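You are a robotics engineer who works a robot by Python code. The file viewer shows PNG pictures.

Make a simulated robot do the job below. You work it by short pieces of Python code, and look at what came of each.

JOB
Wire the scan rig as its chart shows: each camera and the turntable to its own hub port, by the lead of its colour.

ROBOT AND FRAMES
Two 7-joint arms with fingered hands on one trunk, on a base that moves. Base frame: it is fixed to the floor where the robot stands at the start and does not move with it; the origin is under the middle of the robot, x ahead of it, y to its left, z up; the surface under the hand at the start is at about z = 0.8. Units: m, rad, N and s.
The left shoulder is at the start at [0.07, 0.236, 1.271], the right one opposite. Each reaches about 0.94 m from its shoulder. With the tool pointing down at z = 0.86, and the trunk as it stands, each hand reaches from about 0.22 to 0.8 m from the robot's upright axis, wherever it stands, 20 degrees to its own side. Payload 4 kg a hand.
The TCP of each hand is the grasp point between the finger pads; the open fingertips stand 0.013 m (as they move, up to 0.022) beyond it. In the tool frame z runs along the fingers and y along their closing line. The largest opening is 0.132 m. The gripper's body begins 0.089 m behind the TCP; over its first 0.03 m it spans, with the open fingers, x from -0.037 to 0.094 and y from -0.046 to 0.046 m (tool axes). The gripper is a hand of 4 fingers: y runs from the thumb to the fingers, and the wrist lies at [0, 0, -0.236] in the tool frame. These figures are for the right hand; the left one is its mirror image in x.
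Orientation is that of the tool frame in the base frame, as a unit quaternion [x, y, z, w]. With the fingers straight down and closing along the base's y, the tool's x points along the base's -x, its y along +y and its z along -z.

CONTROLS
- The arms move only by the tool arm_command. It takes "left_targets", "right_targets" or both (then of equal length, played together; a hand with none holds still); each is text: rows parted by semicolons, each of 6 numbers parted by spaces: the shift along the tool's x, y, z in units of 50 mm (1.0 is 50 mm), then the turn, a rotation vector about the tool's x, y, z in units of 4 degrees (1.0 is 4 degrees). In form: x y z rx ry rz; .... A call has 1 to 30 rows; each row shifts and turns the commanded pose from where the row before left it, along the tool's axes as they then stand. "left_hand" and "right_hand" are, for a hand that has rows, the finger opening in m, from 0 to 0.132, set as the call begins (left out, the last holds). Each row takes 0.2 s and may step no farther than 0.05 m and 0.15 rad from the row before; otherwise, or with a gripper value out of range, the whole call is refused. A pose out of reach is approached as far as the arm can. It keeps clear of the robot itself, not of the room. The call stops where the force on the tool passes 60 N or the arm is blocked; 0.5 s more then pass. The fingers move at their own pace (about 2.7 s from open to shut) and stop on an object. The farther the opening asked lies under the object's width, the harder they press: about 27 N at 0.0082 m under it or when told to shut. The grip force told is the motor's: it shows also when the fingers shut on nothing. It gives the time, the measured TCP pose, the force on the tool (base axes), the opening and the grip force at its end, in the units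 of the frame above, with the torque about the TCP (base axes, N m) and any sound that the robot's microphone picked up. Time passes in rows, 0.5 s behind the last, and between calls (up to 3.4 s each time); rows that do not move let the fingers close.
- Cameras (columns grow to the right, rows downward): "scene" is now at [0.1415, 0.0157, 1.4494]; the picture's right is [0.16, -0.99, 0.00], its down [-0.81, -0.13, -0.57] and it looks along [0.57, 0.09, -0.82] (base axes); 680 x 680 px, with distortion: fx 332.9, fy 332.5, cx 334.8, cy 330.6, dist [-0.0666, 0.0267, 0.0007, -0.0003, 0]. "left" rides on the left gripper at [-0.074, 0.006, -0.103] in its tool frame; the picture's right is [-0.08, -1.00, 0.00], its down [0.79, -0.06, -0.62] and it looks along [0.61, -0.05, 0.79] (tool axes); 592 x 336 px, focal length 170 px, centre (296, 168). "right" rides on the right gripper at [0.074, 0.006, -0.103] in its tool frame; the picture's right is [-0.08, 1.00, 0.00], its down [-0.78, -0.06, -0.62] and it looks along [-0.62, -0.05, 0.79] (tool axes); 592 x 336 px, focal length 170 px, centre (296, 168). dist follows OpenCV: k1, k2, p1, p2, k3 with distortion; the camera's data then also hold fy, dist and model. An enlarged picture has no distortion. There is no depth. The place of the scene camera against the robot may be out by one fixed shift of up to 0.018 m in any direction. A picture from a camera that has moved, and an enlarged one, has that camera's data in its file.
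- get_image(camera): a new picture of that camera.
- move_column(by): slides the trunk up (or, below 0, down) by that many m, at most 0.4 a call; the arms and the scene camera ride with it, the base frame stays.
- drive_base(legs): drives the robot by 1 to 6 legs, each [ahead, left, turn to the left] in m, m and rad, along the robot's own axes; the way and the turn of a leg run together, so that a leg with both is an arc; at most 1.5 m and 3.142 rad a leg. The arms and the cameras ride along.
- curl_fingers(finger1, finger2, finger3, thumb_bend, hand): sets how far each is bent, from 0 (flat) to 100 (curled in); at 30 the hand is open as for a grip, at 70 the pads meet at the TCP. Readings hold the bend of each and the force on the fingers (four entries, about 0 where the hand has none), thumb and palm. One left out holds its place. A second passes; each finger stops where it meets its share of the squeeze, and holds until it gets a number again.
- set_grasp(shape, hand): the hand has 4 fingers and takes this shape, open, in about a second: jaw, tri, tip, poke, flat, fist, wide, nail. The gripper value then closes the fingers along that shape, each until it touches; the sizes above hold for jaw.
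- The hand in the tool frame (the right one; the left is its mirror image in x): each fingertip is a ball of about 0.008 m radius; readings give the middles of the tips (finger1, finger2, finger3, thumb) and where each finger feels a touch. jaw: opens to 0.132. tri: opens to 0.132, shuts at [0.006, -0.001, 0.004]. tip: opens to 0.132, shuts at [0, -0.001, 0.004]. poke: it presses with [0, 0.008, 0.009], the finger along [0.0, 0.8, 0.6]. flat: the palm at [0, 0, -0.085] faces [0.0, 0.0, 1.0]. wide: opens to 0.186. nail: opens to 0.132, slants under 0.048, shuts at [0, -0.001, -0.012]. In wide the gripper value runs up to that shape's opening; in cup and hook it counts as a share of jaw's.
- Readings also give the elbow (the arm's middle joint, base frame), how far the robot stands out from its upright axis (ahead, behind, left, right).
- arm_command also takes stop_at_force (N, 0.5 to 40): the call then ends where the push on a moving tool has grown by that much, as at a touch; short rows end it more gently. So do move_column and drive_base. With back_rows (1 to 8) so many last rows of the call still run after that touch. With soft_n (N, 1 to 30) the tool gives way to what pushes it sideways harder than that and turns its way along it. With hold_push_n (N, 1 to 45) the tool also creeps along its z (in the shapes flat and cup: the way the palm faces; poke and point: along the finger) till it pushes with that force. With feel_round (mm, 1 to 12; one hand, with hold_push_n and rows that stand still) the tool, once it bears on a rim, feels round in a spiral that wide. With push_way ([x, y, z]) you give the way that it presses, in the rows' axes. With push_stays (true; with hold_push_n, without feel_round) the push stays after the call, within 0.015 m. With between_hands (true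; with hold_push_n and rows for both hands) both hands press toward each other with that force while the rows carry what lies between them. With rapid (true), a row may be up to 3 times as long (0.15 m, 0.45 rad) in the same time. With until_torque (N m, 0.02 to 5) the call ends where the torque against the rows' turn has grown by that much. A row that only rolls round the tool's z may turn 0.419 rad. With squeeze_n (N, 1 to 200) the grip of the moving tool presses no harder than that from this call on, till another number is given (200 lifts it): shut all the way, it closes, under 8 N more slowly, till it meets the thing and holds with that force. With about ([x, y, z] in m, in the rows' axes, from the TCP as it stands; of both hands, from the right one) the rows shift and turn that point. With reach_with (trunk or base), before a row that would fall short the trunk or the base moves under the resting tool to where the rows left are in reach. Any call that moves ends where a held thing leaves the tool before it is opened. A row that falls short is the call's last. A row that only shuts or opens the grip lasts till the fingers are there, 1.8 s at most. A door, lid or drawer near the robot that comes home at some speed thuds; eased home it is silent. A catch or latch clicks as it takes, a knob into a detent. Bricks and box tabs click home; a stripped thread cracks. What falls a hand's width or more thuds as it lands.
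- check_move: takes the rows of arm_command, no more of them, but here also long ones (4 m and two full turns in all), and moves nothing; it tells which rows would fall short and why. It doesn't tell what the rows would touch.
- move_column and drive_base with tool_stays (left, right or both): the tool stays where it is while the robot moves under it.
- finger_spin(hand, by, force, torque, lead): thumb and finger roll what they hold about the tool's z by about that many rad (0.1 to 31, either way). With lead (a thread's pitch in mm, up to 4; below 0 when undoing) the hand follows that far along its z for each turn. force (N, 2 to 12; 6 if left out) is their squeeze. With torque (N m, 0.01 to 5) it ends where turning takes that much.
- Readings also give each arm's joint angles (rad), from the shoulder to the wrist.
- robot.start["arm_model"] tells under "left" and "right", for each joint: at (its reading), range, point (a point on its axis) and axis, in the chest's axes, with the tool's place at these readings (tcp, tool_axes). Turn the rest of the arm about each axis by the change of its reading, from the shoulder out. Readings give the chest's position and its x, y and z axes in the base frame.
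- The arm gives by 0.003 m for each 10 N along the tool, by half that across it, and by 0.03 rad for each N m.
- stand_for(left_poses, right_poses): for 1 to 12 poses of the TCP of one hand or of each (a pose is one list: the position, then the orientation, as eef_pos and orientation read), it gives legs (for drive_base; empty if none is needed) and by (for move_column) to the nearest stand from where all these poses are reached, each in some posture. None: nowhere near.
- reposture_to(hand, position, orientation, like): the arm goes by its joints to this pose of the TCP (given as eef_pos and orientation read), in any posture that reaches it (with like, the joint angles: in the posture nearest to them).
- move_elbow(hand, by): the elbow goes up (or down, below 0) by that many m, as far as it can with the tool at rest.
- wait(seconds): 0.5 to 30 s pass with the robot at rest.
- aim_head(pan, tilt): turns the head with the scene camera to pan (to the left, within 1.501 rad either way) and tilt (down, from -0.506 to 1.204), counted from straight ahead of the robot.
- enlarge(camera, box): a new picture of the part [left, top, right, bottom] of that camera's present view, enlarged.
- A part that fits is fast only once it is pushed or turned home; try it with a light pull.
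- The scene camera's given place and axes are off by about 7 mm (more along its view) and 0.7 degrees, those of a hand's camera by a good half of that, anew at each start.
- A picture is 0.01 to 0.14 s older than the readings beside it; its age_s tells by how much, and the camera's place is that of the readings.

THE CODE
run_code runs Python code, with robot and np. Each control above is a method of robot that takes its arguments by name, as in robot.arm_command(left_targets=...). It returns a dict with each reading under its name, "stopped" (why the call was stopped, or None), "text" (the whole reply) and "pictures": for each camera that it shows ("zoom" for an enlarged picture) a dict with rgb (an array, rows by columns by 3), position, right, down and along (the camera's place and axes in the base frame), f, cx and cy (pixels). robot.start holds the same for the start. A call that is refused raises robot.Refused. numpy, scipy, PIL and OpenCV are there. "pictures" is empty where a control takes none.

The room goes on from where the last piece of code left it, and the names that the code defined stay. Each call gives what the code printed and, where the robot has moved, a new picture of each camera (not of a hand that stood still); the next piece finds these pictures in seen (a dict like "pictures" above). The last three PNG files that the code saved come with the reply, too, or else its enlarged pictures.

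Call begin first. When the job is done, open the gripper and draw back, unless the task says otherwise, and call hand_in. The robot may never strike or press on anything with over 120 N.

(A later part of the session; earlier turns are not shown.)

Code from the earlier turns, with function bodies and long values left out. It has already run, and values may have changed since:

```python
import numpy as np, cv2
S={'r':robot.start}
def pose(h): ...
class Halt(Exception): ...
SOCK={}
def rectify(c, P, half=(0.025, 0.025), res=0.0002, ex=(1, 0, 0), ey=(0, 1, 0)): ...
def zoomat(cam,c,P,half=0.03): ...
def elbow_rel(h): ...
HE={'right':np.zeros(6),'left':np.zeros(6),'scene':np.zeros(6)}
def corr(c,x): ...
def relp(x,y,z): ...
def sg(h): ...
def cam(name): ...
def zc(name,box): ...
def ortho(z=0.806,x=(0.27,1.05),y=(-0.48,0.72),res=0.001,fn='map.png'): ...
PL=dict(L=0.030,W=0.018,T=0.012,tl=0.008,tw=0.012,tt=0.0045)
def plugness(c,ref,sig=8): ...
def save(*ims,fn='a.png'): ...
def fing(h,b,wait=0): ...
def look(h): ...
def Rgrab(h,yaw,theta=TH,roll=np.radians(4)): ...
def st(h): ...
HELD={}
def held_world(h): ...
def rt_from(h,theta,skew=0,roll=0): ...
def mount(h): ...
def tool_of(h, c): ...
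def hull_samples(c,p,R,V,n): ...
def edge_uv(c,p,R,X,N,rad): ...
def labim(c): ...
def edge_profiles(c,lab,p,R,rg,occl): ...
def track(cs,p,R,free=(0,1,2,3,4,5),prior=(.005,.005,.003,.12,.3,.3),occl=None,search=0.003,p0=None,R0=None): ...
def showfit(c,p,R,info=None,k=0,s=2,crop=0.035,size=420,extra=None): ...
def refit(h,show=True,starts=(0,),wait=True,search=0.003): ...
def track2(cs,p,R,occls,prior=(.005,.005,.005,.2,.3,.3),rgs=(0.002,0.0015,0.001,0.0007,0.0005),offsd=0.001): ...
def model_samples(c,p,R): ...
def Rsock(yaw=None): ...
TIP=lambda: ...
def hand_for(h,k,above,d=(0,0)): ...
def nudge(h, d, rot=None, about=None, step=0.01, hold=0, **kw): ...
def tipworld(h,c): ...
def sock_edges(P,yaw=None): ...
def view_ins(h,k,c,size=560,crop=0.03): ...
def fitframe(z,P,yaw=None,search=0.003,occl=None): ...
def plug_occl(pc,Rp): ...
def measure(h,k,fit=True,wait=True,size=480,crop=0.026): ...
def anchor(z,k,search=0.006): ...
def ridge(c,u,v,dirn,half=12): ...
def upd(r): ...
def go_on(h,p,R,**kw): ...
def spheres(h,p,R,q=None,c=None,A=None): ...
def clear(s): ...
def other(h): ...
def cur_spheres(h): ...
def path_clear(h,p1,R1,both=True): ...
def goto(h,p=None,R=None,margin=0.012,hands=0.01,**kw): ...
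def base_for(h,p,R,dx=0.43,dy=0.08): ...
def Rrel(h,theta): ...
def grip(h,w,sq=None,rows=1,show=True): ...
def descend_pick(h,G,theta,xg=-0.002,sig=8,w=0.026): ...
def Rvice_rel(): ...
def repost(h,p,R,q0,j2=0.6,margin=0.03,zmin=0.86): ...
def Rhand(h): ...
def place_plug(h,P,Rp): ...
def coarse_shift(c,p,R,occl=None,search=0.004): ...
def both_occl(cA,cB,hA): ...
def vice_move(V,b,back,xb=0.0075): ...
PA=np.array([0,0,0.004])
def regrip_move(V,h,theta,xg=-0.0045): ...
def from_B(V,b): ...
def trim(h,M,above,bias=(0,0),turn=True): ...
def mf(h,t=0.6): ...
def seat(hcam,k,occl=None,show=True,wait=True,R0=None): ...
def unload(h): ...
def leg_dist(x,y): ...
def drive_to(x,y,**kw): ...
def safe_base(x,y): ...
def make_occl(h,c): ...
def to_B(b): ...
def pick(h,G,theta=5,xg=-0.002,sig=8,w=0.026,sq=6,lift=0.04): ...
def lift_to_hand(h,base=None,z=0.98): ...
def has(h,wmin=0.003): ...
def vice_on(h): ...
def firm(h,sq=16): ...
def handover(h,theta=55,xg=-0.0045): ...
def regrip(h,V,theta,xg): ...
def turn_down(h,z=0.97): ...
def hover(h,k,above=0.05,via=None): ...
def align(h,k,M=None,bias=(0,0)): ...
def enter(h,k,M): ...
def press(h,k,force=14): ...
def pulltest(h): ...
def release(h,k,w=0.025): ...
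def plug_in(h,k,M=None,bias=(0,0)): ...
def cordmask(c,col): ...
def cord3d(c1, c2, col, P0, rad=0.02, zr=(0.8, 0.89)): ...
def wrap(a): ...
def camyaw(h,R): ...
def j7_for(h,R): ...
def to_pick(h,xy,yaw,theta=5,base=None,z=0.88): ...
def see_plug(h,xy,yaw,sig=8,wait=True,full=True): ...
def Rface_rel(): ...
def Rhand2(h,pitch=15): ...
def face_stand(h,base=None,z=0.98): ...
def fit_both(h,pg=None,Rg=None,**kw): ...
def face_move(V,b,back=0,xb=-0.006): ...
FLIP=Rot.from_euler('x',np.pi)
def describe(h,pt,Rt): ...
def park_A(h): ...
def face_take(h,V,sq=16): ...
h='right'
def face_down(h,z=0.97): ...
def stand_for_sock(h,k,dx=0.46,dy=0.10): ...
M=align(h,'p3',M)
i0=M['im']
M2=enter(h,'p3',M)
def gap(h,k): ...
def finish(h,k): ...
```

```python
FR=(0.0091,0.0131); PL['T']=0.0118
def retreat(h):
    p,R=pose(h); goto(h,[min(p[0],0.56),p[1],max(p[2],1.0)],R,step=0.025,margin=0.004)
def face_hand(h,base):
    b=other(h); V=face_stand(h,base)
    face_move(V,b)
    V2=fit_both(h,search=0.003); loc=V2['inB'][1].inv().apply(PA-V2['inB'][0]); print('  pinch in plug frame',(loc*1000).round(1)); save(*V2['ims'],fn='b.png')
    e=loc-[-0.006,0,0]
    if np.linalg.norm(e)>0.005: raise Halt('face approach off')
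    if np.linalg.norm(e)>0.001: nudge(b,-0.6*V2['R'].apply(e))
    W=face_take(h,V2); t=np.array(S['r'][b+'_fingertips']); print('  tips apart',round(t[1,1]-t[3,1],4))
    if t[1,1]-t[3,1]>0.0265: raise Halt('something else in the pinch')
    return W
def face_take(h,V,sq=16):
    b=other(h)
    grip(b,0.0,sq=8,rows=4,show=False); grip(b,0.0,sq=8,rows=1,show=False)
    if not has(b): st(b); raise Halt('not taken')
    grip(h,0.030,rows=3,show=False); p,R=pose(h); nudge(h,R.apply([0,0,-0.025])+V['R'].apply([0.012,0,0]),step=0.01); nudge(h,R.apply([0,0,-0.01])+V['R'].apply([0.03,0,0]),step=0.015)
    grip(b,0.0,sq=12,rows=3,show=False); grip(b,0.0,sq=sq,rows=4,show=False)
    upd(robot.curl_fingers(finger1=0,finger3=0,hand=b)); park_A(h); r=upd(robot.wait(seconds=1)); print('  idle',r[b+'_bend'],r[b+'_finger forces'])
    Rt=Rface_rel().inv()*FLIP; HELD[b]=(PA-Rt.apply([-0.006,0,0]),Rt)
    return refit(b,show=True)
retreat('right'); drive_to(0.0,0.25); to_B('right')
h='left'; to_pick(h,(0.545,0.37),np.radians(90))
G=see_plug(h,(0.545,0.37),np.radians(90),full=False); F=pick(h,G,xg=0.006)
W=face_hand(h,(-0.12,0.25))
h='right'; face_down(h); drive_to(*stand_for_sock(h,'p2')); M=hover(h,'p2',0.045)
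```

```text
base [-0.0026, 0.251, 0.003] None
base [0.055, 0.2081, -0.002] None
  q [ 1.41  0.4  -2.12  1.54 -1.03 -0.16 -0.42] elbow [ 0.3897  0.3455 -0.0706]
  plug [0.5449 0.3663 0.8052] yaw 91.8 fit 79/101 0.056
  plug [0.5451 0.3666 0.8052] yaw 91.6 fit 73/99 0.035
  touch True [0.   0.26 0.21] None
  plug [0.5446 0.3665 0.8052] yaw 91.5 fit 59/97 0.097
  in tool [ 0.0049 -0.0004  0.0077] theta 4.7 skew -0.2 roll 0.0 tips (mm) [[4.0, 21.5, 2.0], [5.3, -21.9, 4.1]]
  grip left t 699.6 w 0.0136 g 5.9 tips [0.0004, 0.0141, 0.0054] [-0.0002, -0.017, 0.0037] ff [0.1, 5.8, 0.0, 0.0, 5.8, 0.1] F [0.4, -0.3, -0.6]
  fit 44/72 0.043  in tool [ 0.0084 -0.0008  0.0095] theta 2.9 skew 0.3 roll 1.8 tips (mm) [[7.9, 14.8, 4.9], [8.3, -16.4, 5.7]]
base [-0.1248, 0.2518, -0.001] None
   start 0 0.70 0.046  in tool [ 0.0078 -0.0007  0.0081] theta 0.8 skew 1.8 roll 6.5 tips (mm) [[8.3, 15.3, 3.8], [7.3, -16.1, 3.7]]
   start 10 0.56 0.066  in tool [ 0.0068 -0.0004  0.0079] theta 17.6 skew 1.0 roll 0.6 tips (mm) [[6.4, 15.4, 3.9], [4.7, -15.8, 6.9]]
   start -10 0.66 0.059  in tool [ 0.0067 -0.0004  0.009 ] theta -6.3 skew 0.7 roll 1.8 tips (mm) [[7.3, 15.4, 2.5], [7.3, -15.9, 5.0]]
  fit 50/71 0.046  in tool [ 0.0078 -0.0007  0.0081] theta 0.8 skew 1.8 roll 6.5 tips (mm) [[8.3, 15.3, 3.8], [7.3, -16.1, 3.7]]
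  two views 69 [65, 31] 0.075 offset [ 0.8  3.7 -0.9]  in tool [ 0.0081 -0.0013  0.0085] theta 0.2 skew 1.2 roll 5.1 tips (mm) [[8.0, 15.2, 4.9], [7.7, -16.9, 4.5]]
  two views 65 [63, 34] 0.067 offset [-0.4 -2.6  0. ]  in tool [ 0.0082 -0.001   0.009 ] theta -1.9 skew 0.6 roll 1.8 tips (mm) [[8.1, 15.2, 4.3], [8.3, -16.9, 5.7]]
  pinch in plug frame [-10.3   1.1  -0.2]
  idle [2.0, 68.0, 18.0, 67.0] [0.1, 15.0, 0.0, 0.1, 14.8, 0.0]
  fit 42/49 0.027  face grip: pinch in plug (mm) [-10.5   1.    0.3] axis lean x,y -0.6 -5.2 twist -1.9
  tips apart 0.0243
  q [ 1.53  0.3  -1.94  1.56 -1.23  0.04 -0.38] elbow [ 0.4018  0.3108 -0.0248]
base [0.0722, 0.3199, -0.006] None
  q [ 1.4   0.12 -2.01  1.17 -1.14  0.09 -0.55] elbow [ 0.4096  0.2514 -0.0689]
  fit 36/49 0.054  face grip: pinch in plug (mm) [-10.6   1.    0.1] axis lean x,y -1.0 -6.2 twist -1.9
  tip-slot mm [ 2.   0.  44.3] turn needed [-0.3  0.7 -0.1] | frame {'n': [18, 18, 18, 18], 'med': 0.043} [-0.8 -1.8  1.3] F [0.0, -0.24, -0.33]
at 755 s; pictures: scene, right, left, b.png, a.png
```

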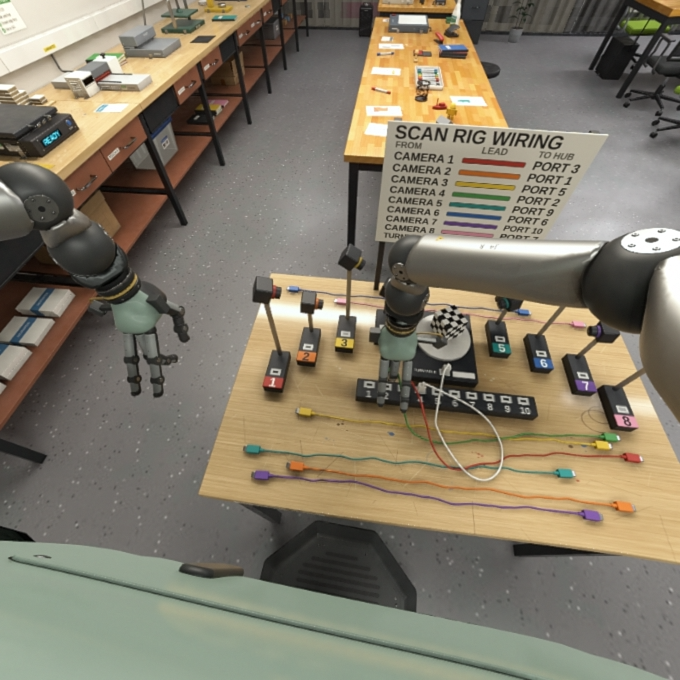

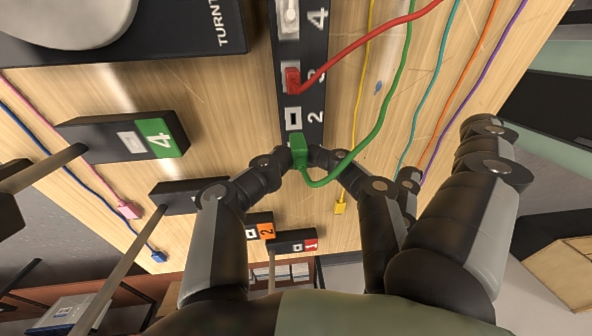

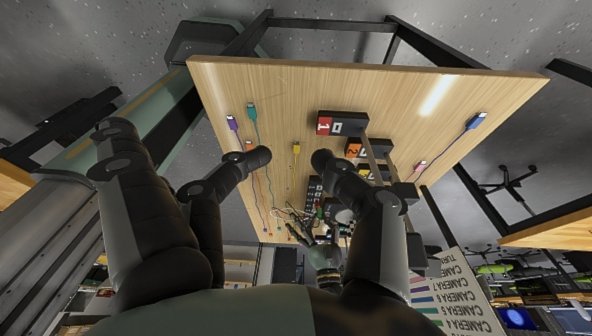

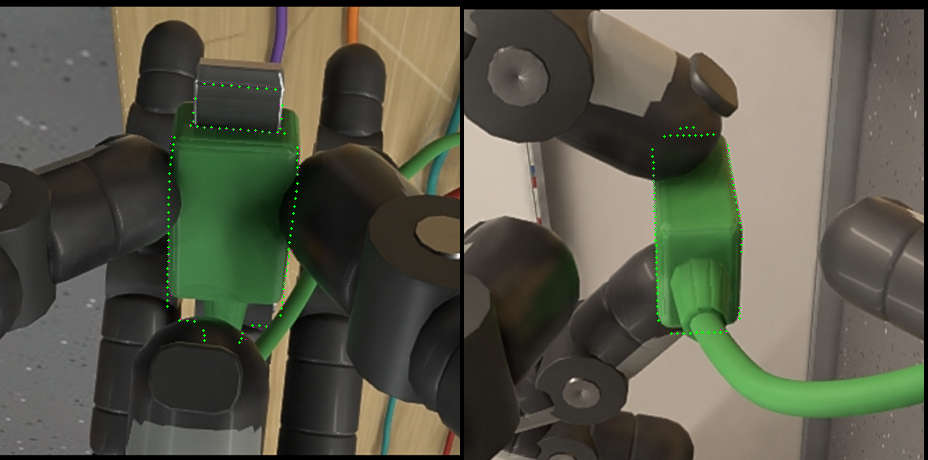

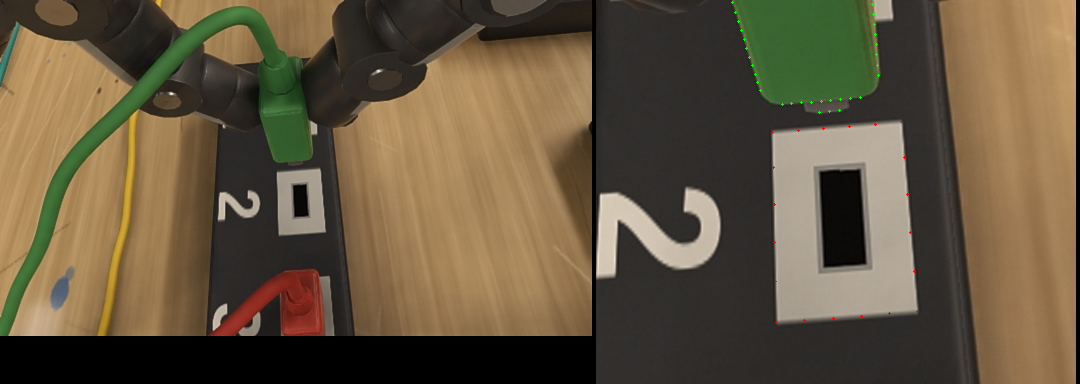

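```python
h='right'
M=align(h,'p2',M); M2=enter(h,'p2',M)
print(M2['e'])
```

```text
fit 37/50 0.045  face grip: pinch in plug (mm) [-8.5  0.7  0.3] axis lean x,y 0.8 -5.9 twist -2.2
  tip-slot mm [ 0.5 -1.7 14.3] turn needed [2.  0.4 0.2] | frame {'n': [2, 18, 18, 11], 'med': 0.01} [-0.9 -1.5  1.2] F [0.09, 0.19, -0.22]
  fit 41/50 0.024  face grip: pinch in plug (mm) [-10.9   1.4  -0. ] axis lean x,y -0.3 -6.3 twist -2.0
  tip-slot mm [0.4 1.1 0.6] turn needed [-0.7  0.4 -0.1] | frame {'n': [0, 17, 18, 13], 'med': 0.01} [ 0.4 -0.9 -0. ] F [0.11, 0.1, -0.08]
  fit 41/50 0.03  face grip: pinch in plug (mm) [-10.9   1.4  -0. ] axis lean x,y -0.3 -6.3 twist -2.1
  tip-slot mm [-0.1  0.8  0.6] turn needed [-0.6  0.4 -0. ] | frame {'n': [0, 16, 18, 11], 'med': 0.01} [ 0.4 -1.   0.1] F [0.01, -0.18, -0.22]
  fit 40/50 0.03  face grip: pinch in plug (mm) [-10.6   1.2   0. ] axis lean x,y -0.5 -6.2 twist -2.1
  tip-slot mm [-0.4 -0.5  1. ] turn needed [-0.8  0.2 -0.1] | frame {'n': [0, 15, 18, 9], 'med': 0.011} [-1.2 -0.9 -0.2] F [0.38, 0.1, -0.09]
  fit 41/50 0.041  face grip: pinch in plug (mm) [-10.5   1.2   0. ] axis lean x,y -0.4 -6.2 twist -2.1
  tip-slot mm [-0.5 -0.6  1. ] turn needed [-0.6  0.2 -0.1] | frame {'n': [0, 15, 18, 9], 'med': 0.011} [-1.2 -0.9 -0.2] F [-0.07, -0.16, -0.24]
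  tip-slot mm [ 0.1 -0.  -2.7] turn needed [-0.7  0.1  0. ] | frame {'n': [0, 14, 18, 11], 'med': 0.01} [-2.  -0.1  0.2] F [0.18, 0.1, -0.14]
[ 0.0001 -0.     -0.0027]
at 763 s; pictures: scene, right, 1393_zoom.png, 1394_zoom.png, 1398_zoom.png
```

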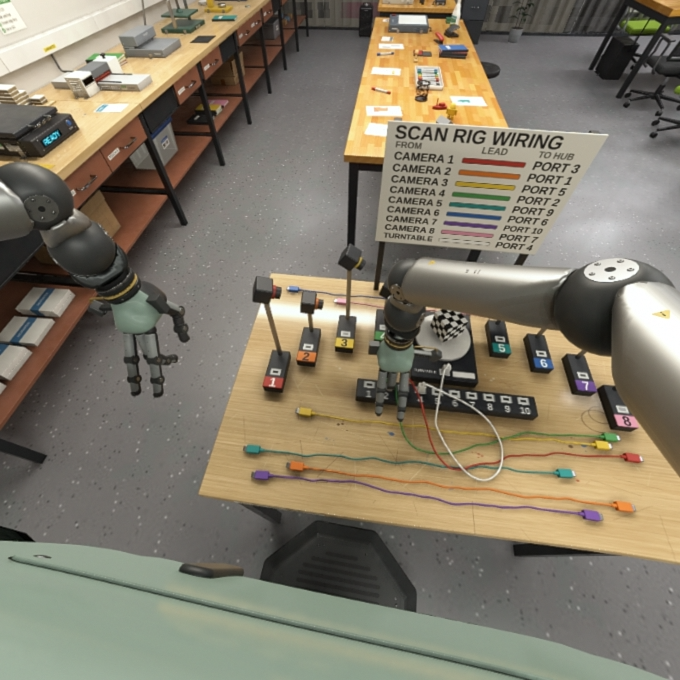

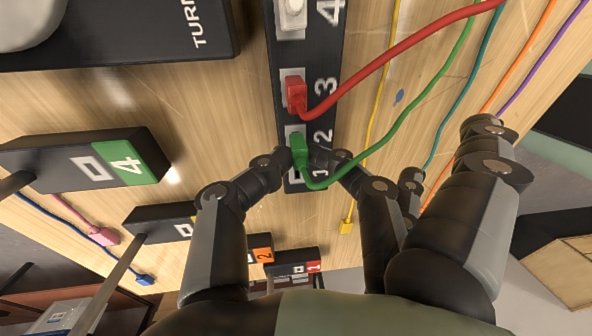

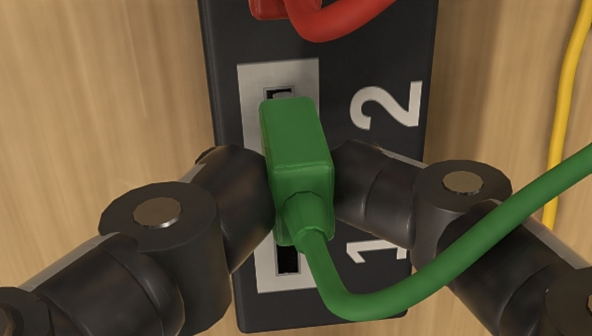

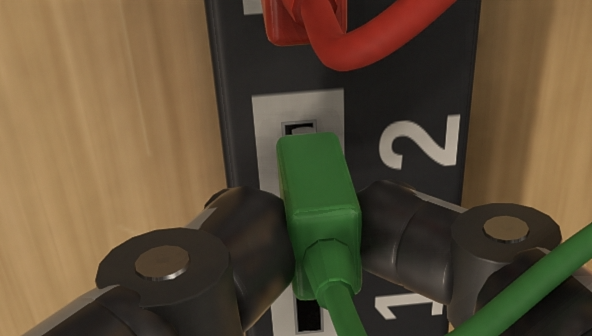

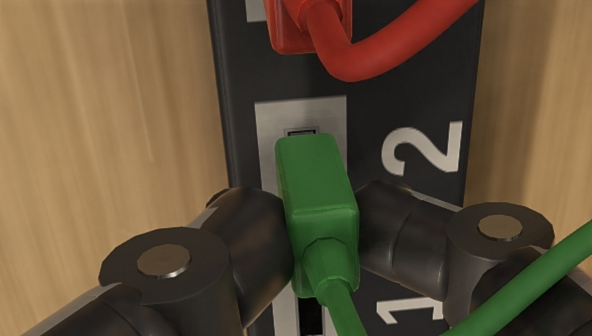

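```python
finish(h,'p2')
```

```text
tip-slot mm [  1.    0.8 -10.8] turn needed [-0.8  0.3  0. ] | frame {'n': [0, 11, 18, 13], 'med': 0.008} [-0.9 -0.3  0.1] F [-0.98, 1.64, 11.76]
  pull [ 1.4   1.25 -2.36]
  tip-slot mm [  0.9   0.9 -10.9] turn needed [-0.7  0.3  0. ] | frame {'n': [0, 11, 18, 13], 'med': 0.01} [-0.9 -0.2 -0.1] F [0.37, -0.14, 11.86]
at 785 s; pictures: scene, right, a.png
```

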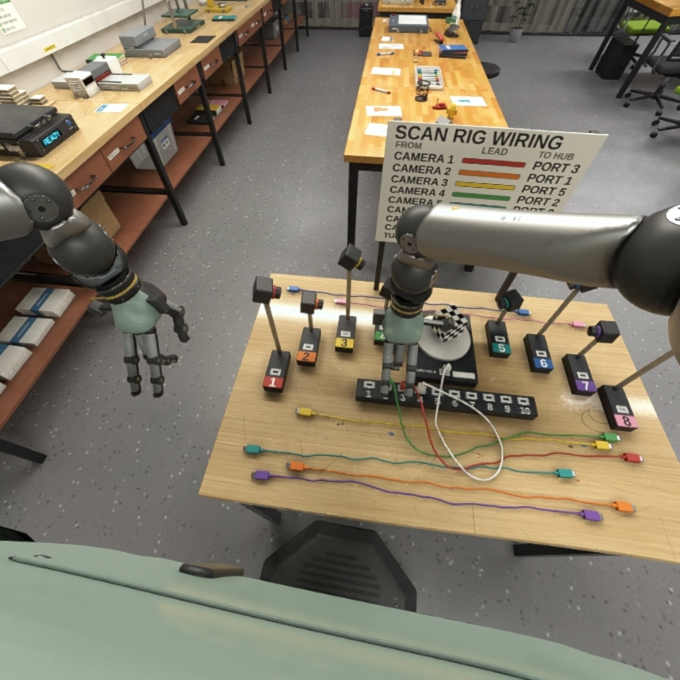

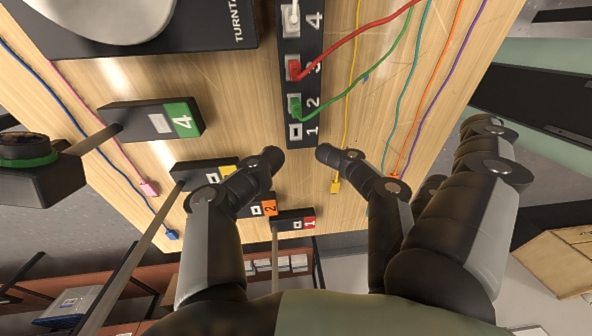

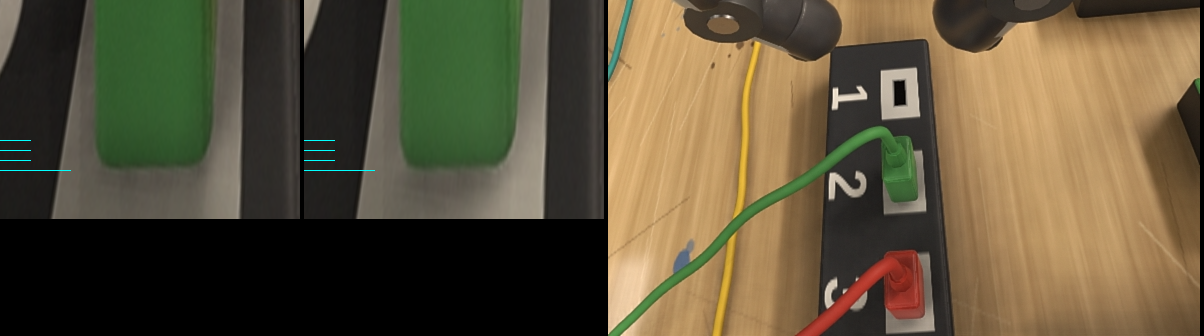

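```python
retreat('right'); drive_to(0,0.25); to_B('right')
o=ortho(x=(0.28,0.72),y=(-0.45,0.66))
h='left'; to_pick(h,(0.39,0.45),np.radians(90)); G=see_plug(h,(0.39,0.45),np.radians(90),full=False); save(G['im'])
```

```text
base [0.0028, 0.2475, -0.002] None
base [-0.1011, 0.2897, 0.002] None
  q [ 1.4   0.39 -2.09  1.52 -1.05 -0.17 -0.43] elbow [ 0.3924  0.3443 -0.0708]
  plug [0.3906 0.4467 0.8052] yaw 91.8 fit 80/101 0.045
at 801 s; pictures: scene, right, left, map.png, a.png
```

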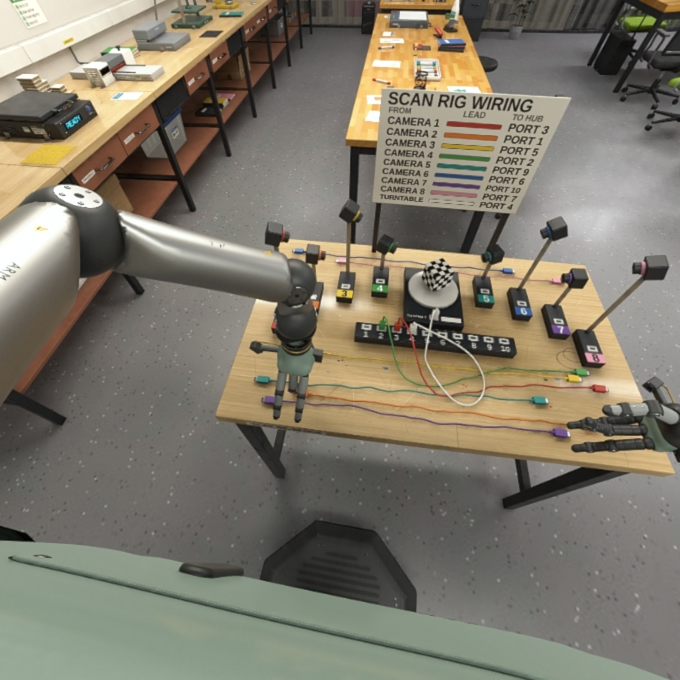

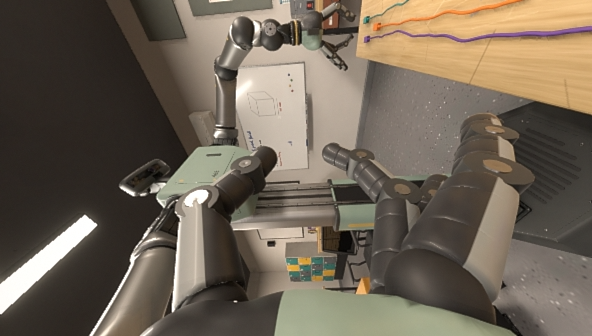

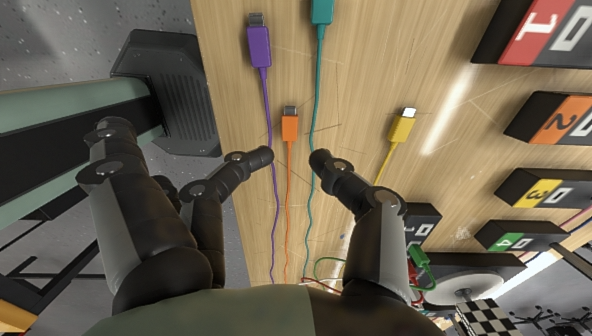

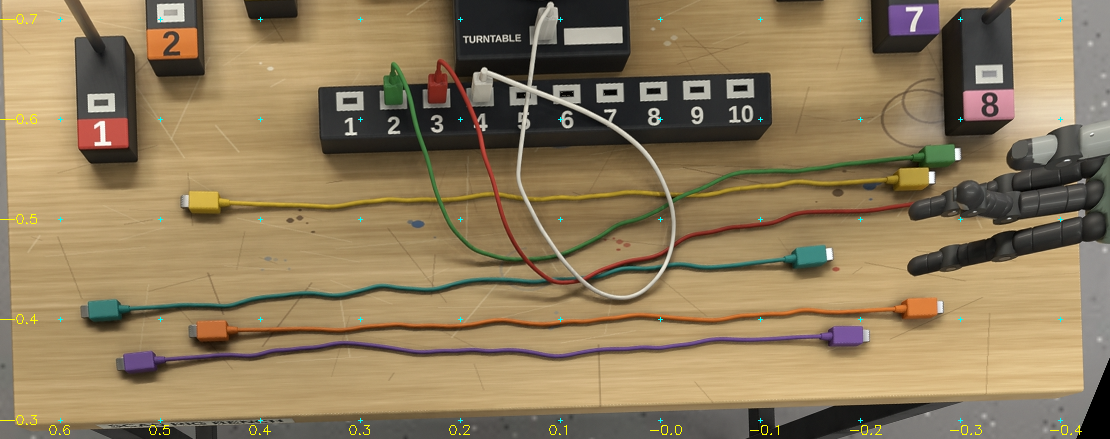

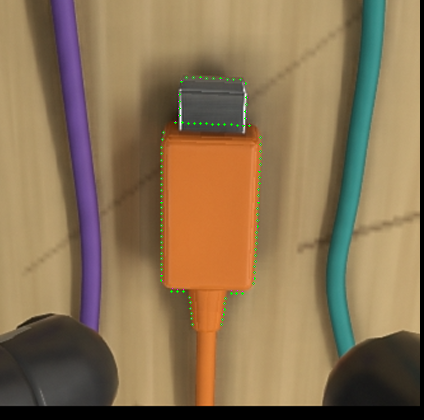

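```python
F=pick(h,G,xg=0.006,w=0.023)
```

```text
plug [0.3905 0.4467 0.8052] yaw 91.8 fit 78/99 0.063
  touch True [ 0.08  0.38 -0.16] None
  plug [0.3891 0.4478 0.8052] yaw 91.8 fit 75/98 0.057
  in tool [0.0051 0.0003 0.0096] theta 4.7 skew -0.1 roll 0.3 tips (mm) [[4.5, 18.9, 5.4], [4.6, -21.1, 5.3]]
  grip left t 809.3 w 0.0142 g 6.6 tips [0.0, 0.015, 0.0052] [-0.0002, -0.0157, 0.003] ff [0.1, 5.5, 0.0, 0.0, 5.5, 0.0] F [0.3, 0.4, -0.5]
  fit 44/76 0.064  in tool [0.0076 0.0002 0.0108] theta 12.0 skew -0.1 roll 0.2 tips (mm) [[6.3, 14.7, 7.1], [6.1, -16.0, 9.2]]
at 812 s; pictures: scene, left, a.png
```

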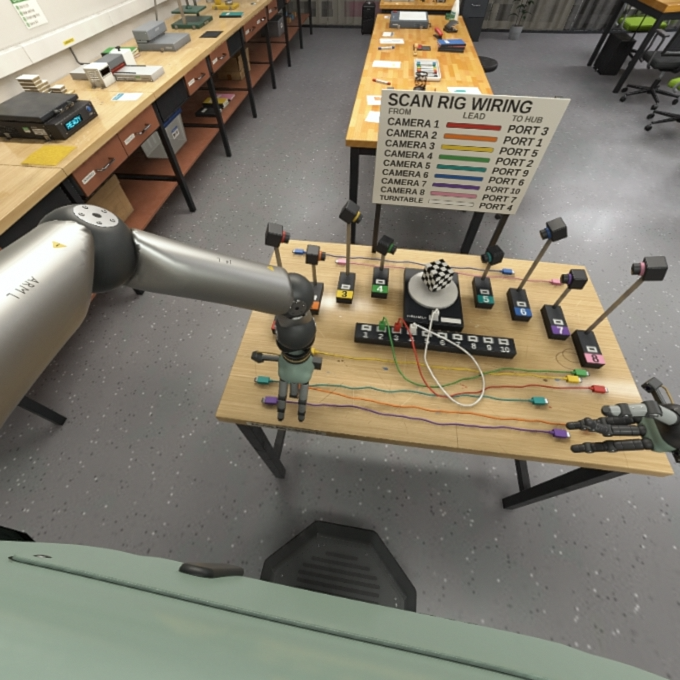

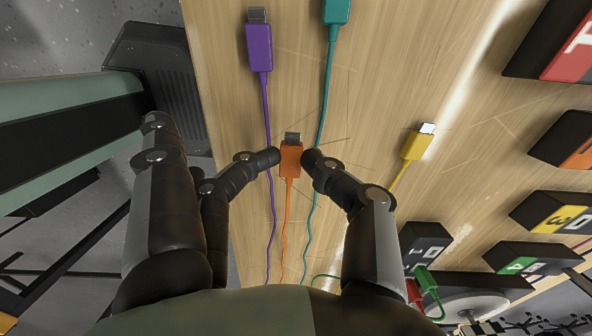

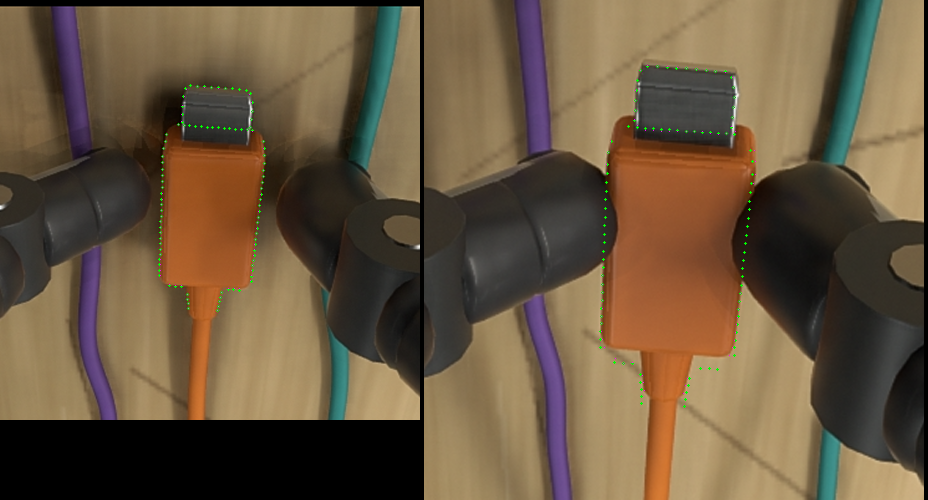

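```python
W=face_hand(h,(-0.12,0.25))
```

```text
base [-0.1239, 0.2526, -0.001] None
   start 0 0.57 0.079  in tool [ 0.0053 -0.0001  0.0108] theta 10.5 skew -0.3 roll 0.8 tips (mm) [[4.1, 15.0, 6.7], [4.1, -15.7, 8.5]]
   start 10 0.63 0.034  in tool [ 0.0087 -0.0002  0.0097] theta 2.5 skew -0.1 roll 2.4 tips (mm) [[8.5, 15.0, 5.5], [8.7, -15.8, 6.4]]
   start -10 0.70 0.02  in tool [ 0.0055 -0.0001  0.0096] theta -0.7 skew -0.3 roll 1.0 tips (mm) [[5.4, 15.1, 4.6], [5.8, -15.7, 6.3]]
  fit 47/67 0.02  in tool [ 0.0055 -0.0001  0.0096] theta -0.7 skew -0.3 roll 1.0 tips (mm) [[5.4, 15.1, 4.6], [5.8, -15.7, 6.3]]
  two views 85 [61, 45] 0.049 offset [-0.5  5.2 -4.3]  in tool [ 0.0056 -0.0002  0.0102] theta 2.5 skew -0.3 roll 1.8 tips (mm) [[5.3, 15.0, 5.7], [5.5, -15.7, 6.9]]
  two views 78 [51, 45] 0.046 offset [ 0.3 -0.2 -2.5]  in tool [ 0.0053 -0.0002  0.0101] theta 1.2 skew -0.3 roll 0.6 tips (mm) [[5.1, 15.1, 5.1], [5.4, -15.6, 7.0]]
  pinch in plug frame [-8.   1.2 -0.4]
  idle [4.0, 68.0, 4.0, 68.0] [0.0, 14.4, 0.0, 0.1, 14.3, 0.0]
  fit 40/44 0.044  face grip: pinch in plug (mm) [-7.9 -1.1 -0.1] axis lean x,y -4.7 -3.4 twist -0.2
  tips apart 0.0234
at 845 s; pictures: scene, right, left, b.png, a.png
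```

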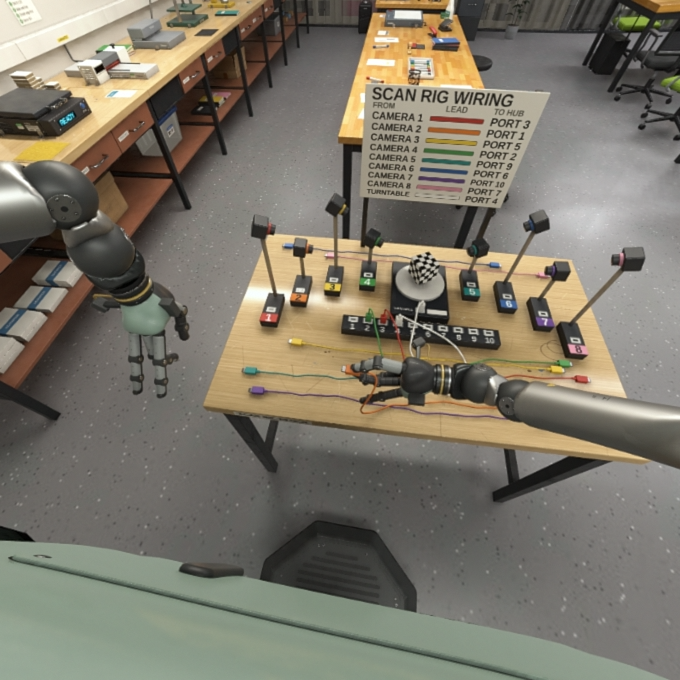

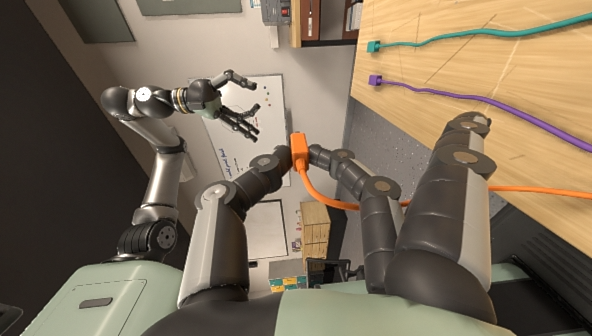

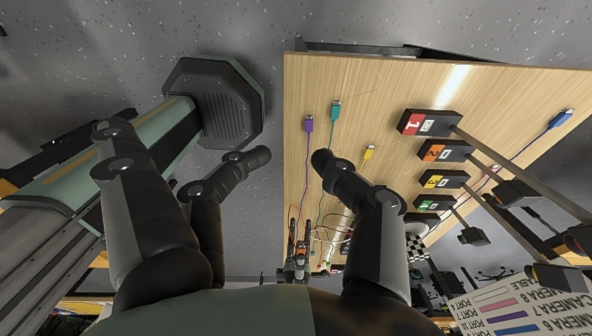

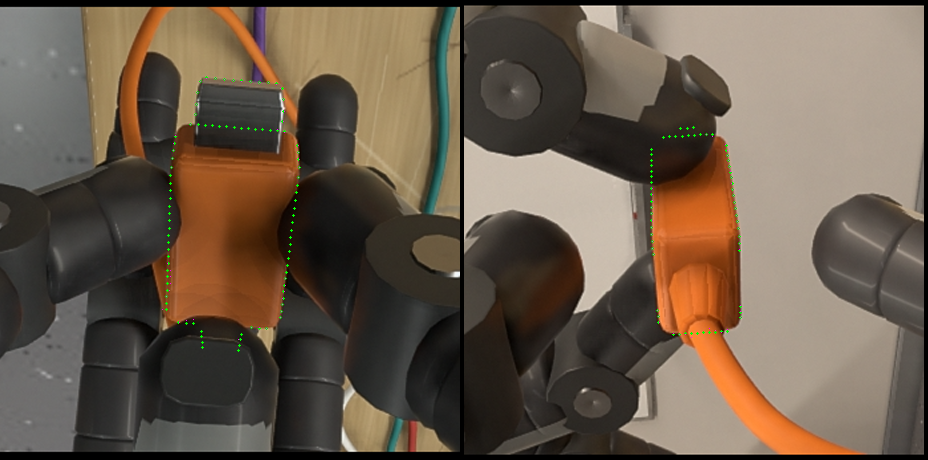

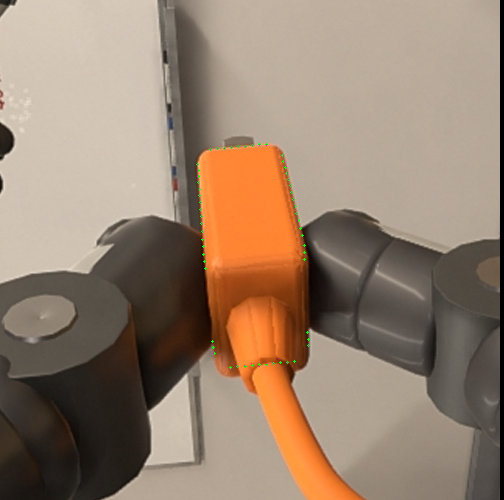

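```python
a=zc('scene',[320,330,460,440])['rgb']; b_=zc('right',[280,80,592,336])['rgb']; save(a,b_)
```

```text
at 845 s; pictures: a.png
```

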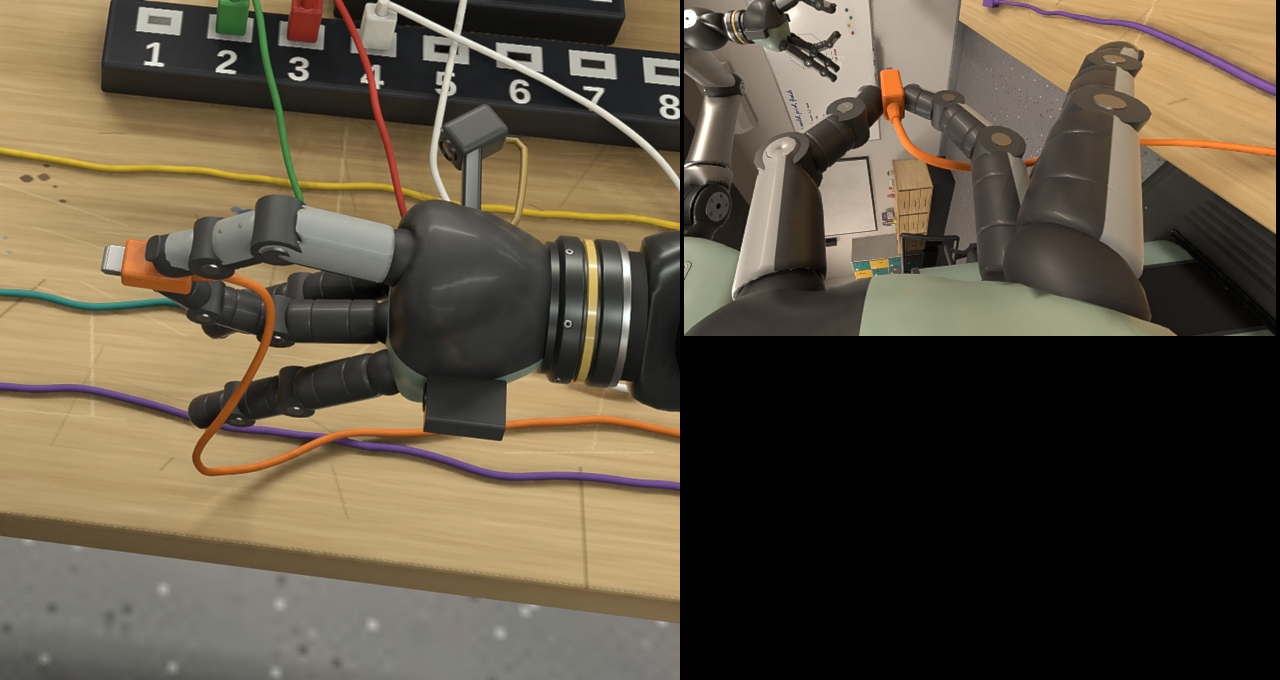

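```python
h='right'; face_down(h); F=refit(h)
```

```text
q [ 1.52  0.26 -1.93  1.54 -1.29 -0.02 -0.31] elbow [ 0.4087  0.3003 -0.0266]
  fit 36/44 0.05  face grip: pinch in plug (mm) [-9.  -0.9 -0.3] axis lean x,y -5.5 -3.5 twist 0.2
at 854 s; pictures: scene, right, a.png
```

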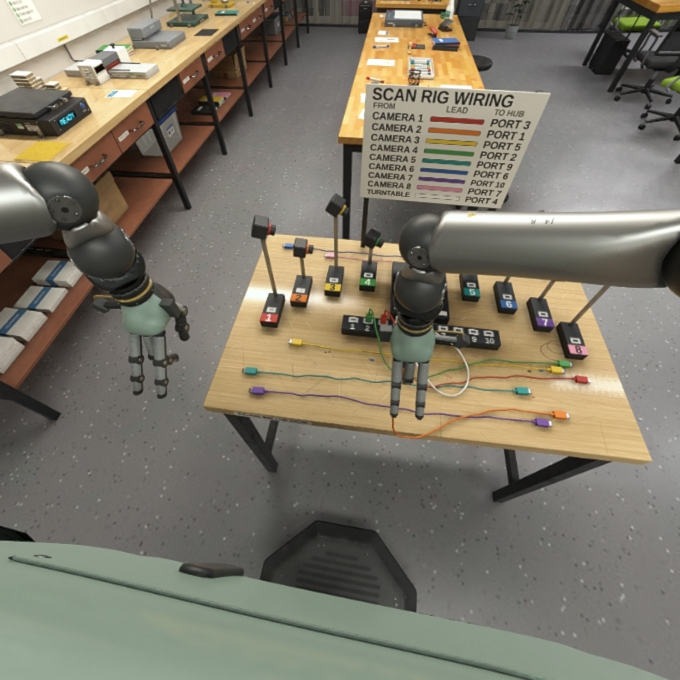

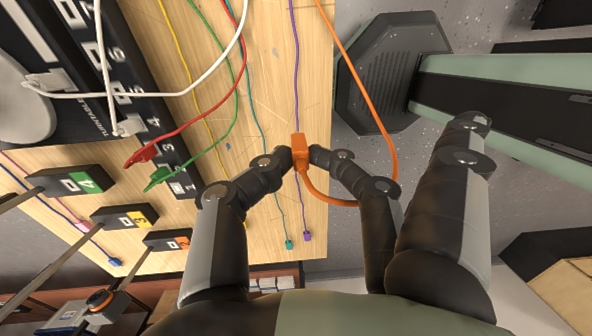

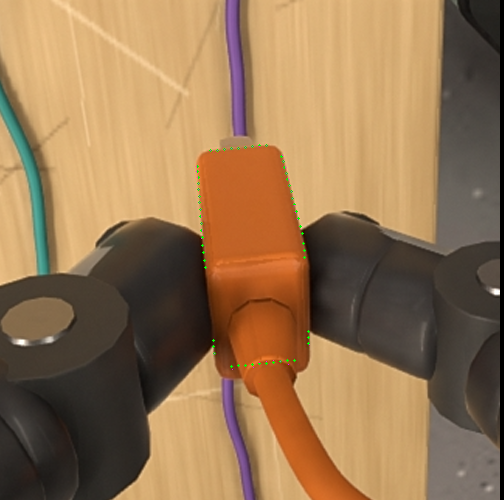

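```python
k='p1'; print(stand_for_sock(h,k)); drive_to(*stand_for_sock(h,k)); M=hover(h,k,0.045)
```

```text
(np.float64(0.04), np.float64(0.35))
base [0.0409, 0.3476, 0.001] None
  q [ 1.39 -0.03 -2.08  0.96 -1.16  0.13 -0.55] elbow [ 0.4039  0.1961 -0.073 ]
  fit 36/44 0.043  face grip: pinch in plug (mm) [-3.8 -3.8  0.2] axis lean x,y -8.6 -3.0 twist 0.0
  tip-slot mm [ 2.3 -2.7 50.1] turn needed [-3.3 -0.5 -0.1] | frame {'n': [0, 16, 18, 18], 'med': 0.008} [-0.6 -0.5  0.2] F [0.1, 0.01, -0.35]
at 859 s; pictures: scene, right, left, a.png
```

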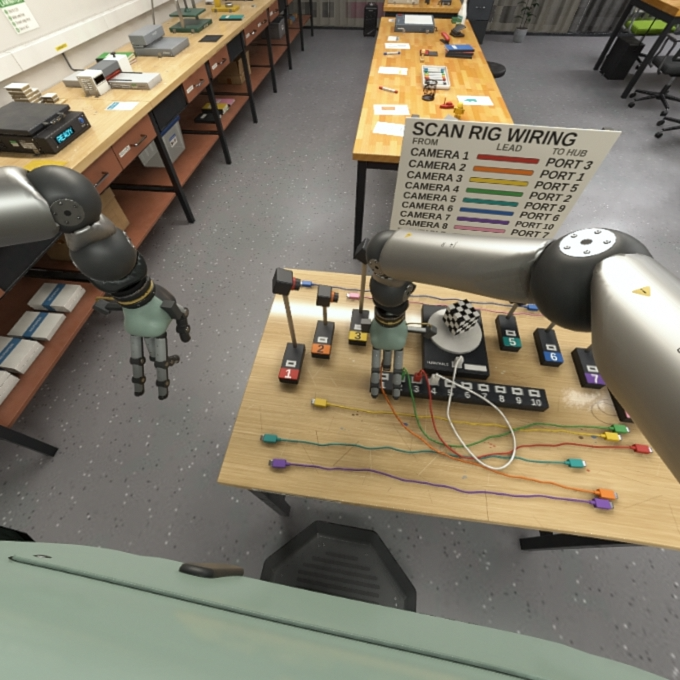

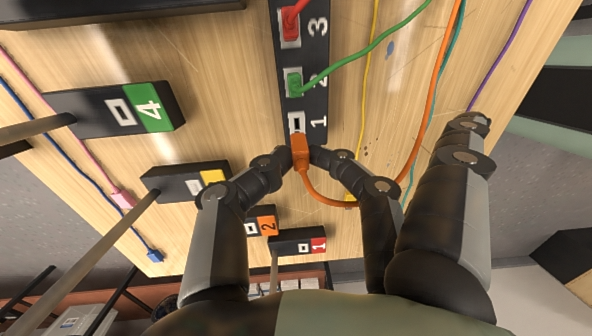

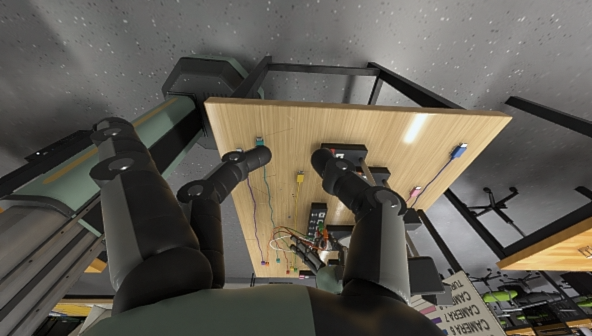

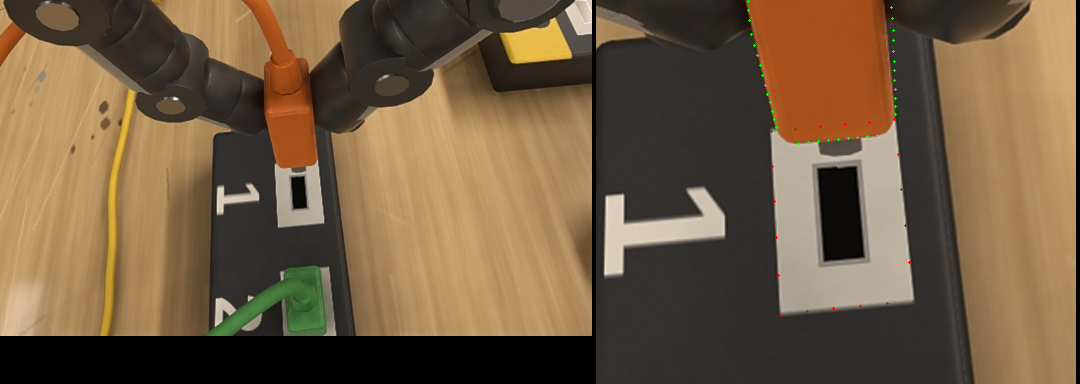

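```python
def held_from(W): 
    p,R=W['tool']; return (R.inv().apply(W['p']-p),R.inv()*W['R'])
HELD[h]=held_from(W); describe(h,*HELD[h])
M=measure(h,k,fit=False); trim(h,M,0.012,(0,0)); M=measure(h,k,fit=False); F=refit(h,search=0.001); save(M['im'],F['im'])
```

```text
  face grip: pinch in plug (mm) [-7.9 -1.1 -0.1] axis lean x,y -4.7 -3.4 twist -0.2
  tip-slot mm [ 2.2 -2.1 46.3] turn needed [ 0.6 -0.   0.1] | frame {'n': [0, 18, 18, 18], 'med': 0.01} [-0.6 -0.4  0.3] F [-0.51, 0.05, 0.12]
  tip-slot mm [-0.   1.5 12. ] turn needed [ 0.2 -0.1 -0. ] | frame {'n': [0, 18, 18, 16], 'med': 0.01} [-0.3 -1.1  0.2] F [-0.35, -0.37, -0.24]
  fit 36/44 0.038  face grip: pinch in plug (mm) [-9.2 -0.8 -0.3] axis lean x,y -5.0 -4.2 twist -1.0
at 862 s; pictures: scene, right, a.png
```

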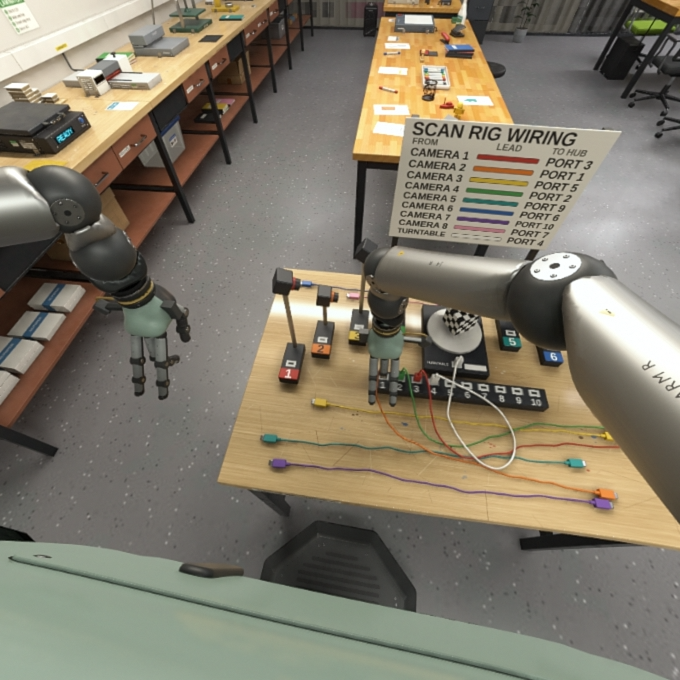

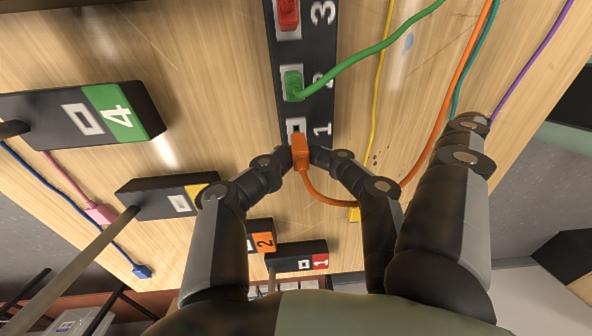

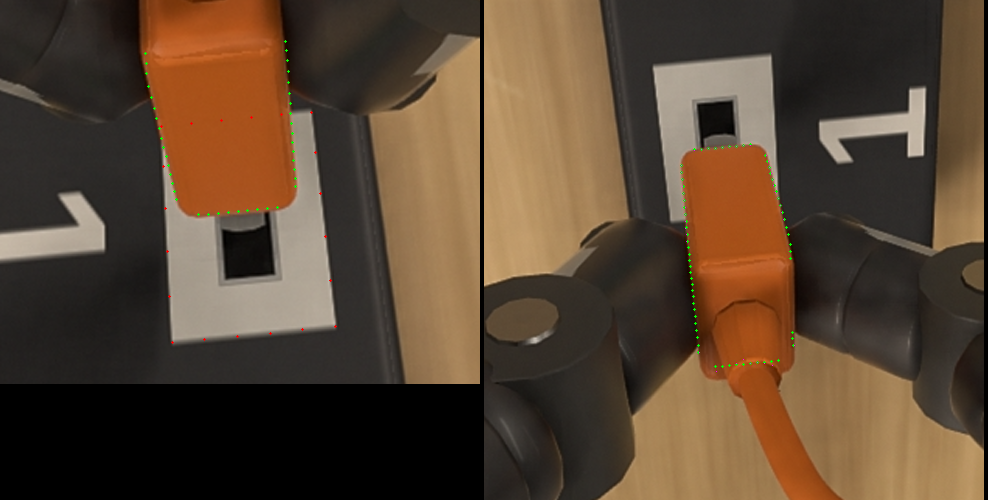

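```python
def align2(h,k,M=None,bias=(0,0)):
    bias=np.array(bias)
    M=measure(h,k,fit=False)
    if M['e'][2]>0.015: trim(h,M,0.010,bias); M=measure(h,k,fit=False)
    trim(h,M,0.0025,bias); M=measure(h,k,fit=False)
    for i in range(3):
        if np.abs(M['e'][:2]-bias).max()<0.0005: break
        e=M['e']; nudge(h,[(bias[0]-e[0])*0.8,(bias[1]-e[1])*0.8,0]); M=measure(h,k,fit=False)
    if sum(M['inf']['n'])<35: save(M['im']); raise Halt('port not seen well')
    return M
M=align2(h,k); M2=enter(h,k,M); save(M['im'],M2['im'])
```

```text
tip-slot mm [ 0.3  1.7 10.7] turn needed [-0.1  0.7  0.7] | frame {'n': [0, 18, 18, 16], 'med': 0.011} [-0.3 -1.1  0.2] F [0.05, 0.21, -0.32]
  tip-slot mm [ 0.4 -0.4  2.9] turn needed [0.1 0.1 0.2] | frame {'n': [0, 15, 18, 13], 'med': 0.012} [-0.4  0.4  0.6] F [0.2, 0.23, -0.16]
  tip-slot mm [ 0.7  0.1 -2.1] turn needed [0.  0.1 0.2] | frame {'n': [0, 14, 18, 15], 'med': 0.013} [-1.1 -1.1 -0.2] F [0.59, -0.09, 0.71]
at 867 s; pictures: scene, right, a.png
```

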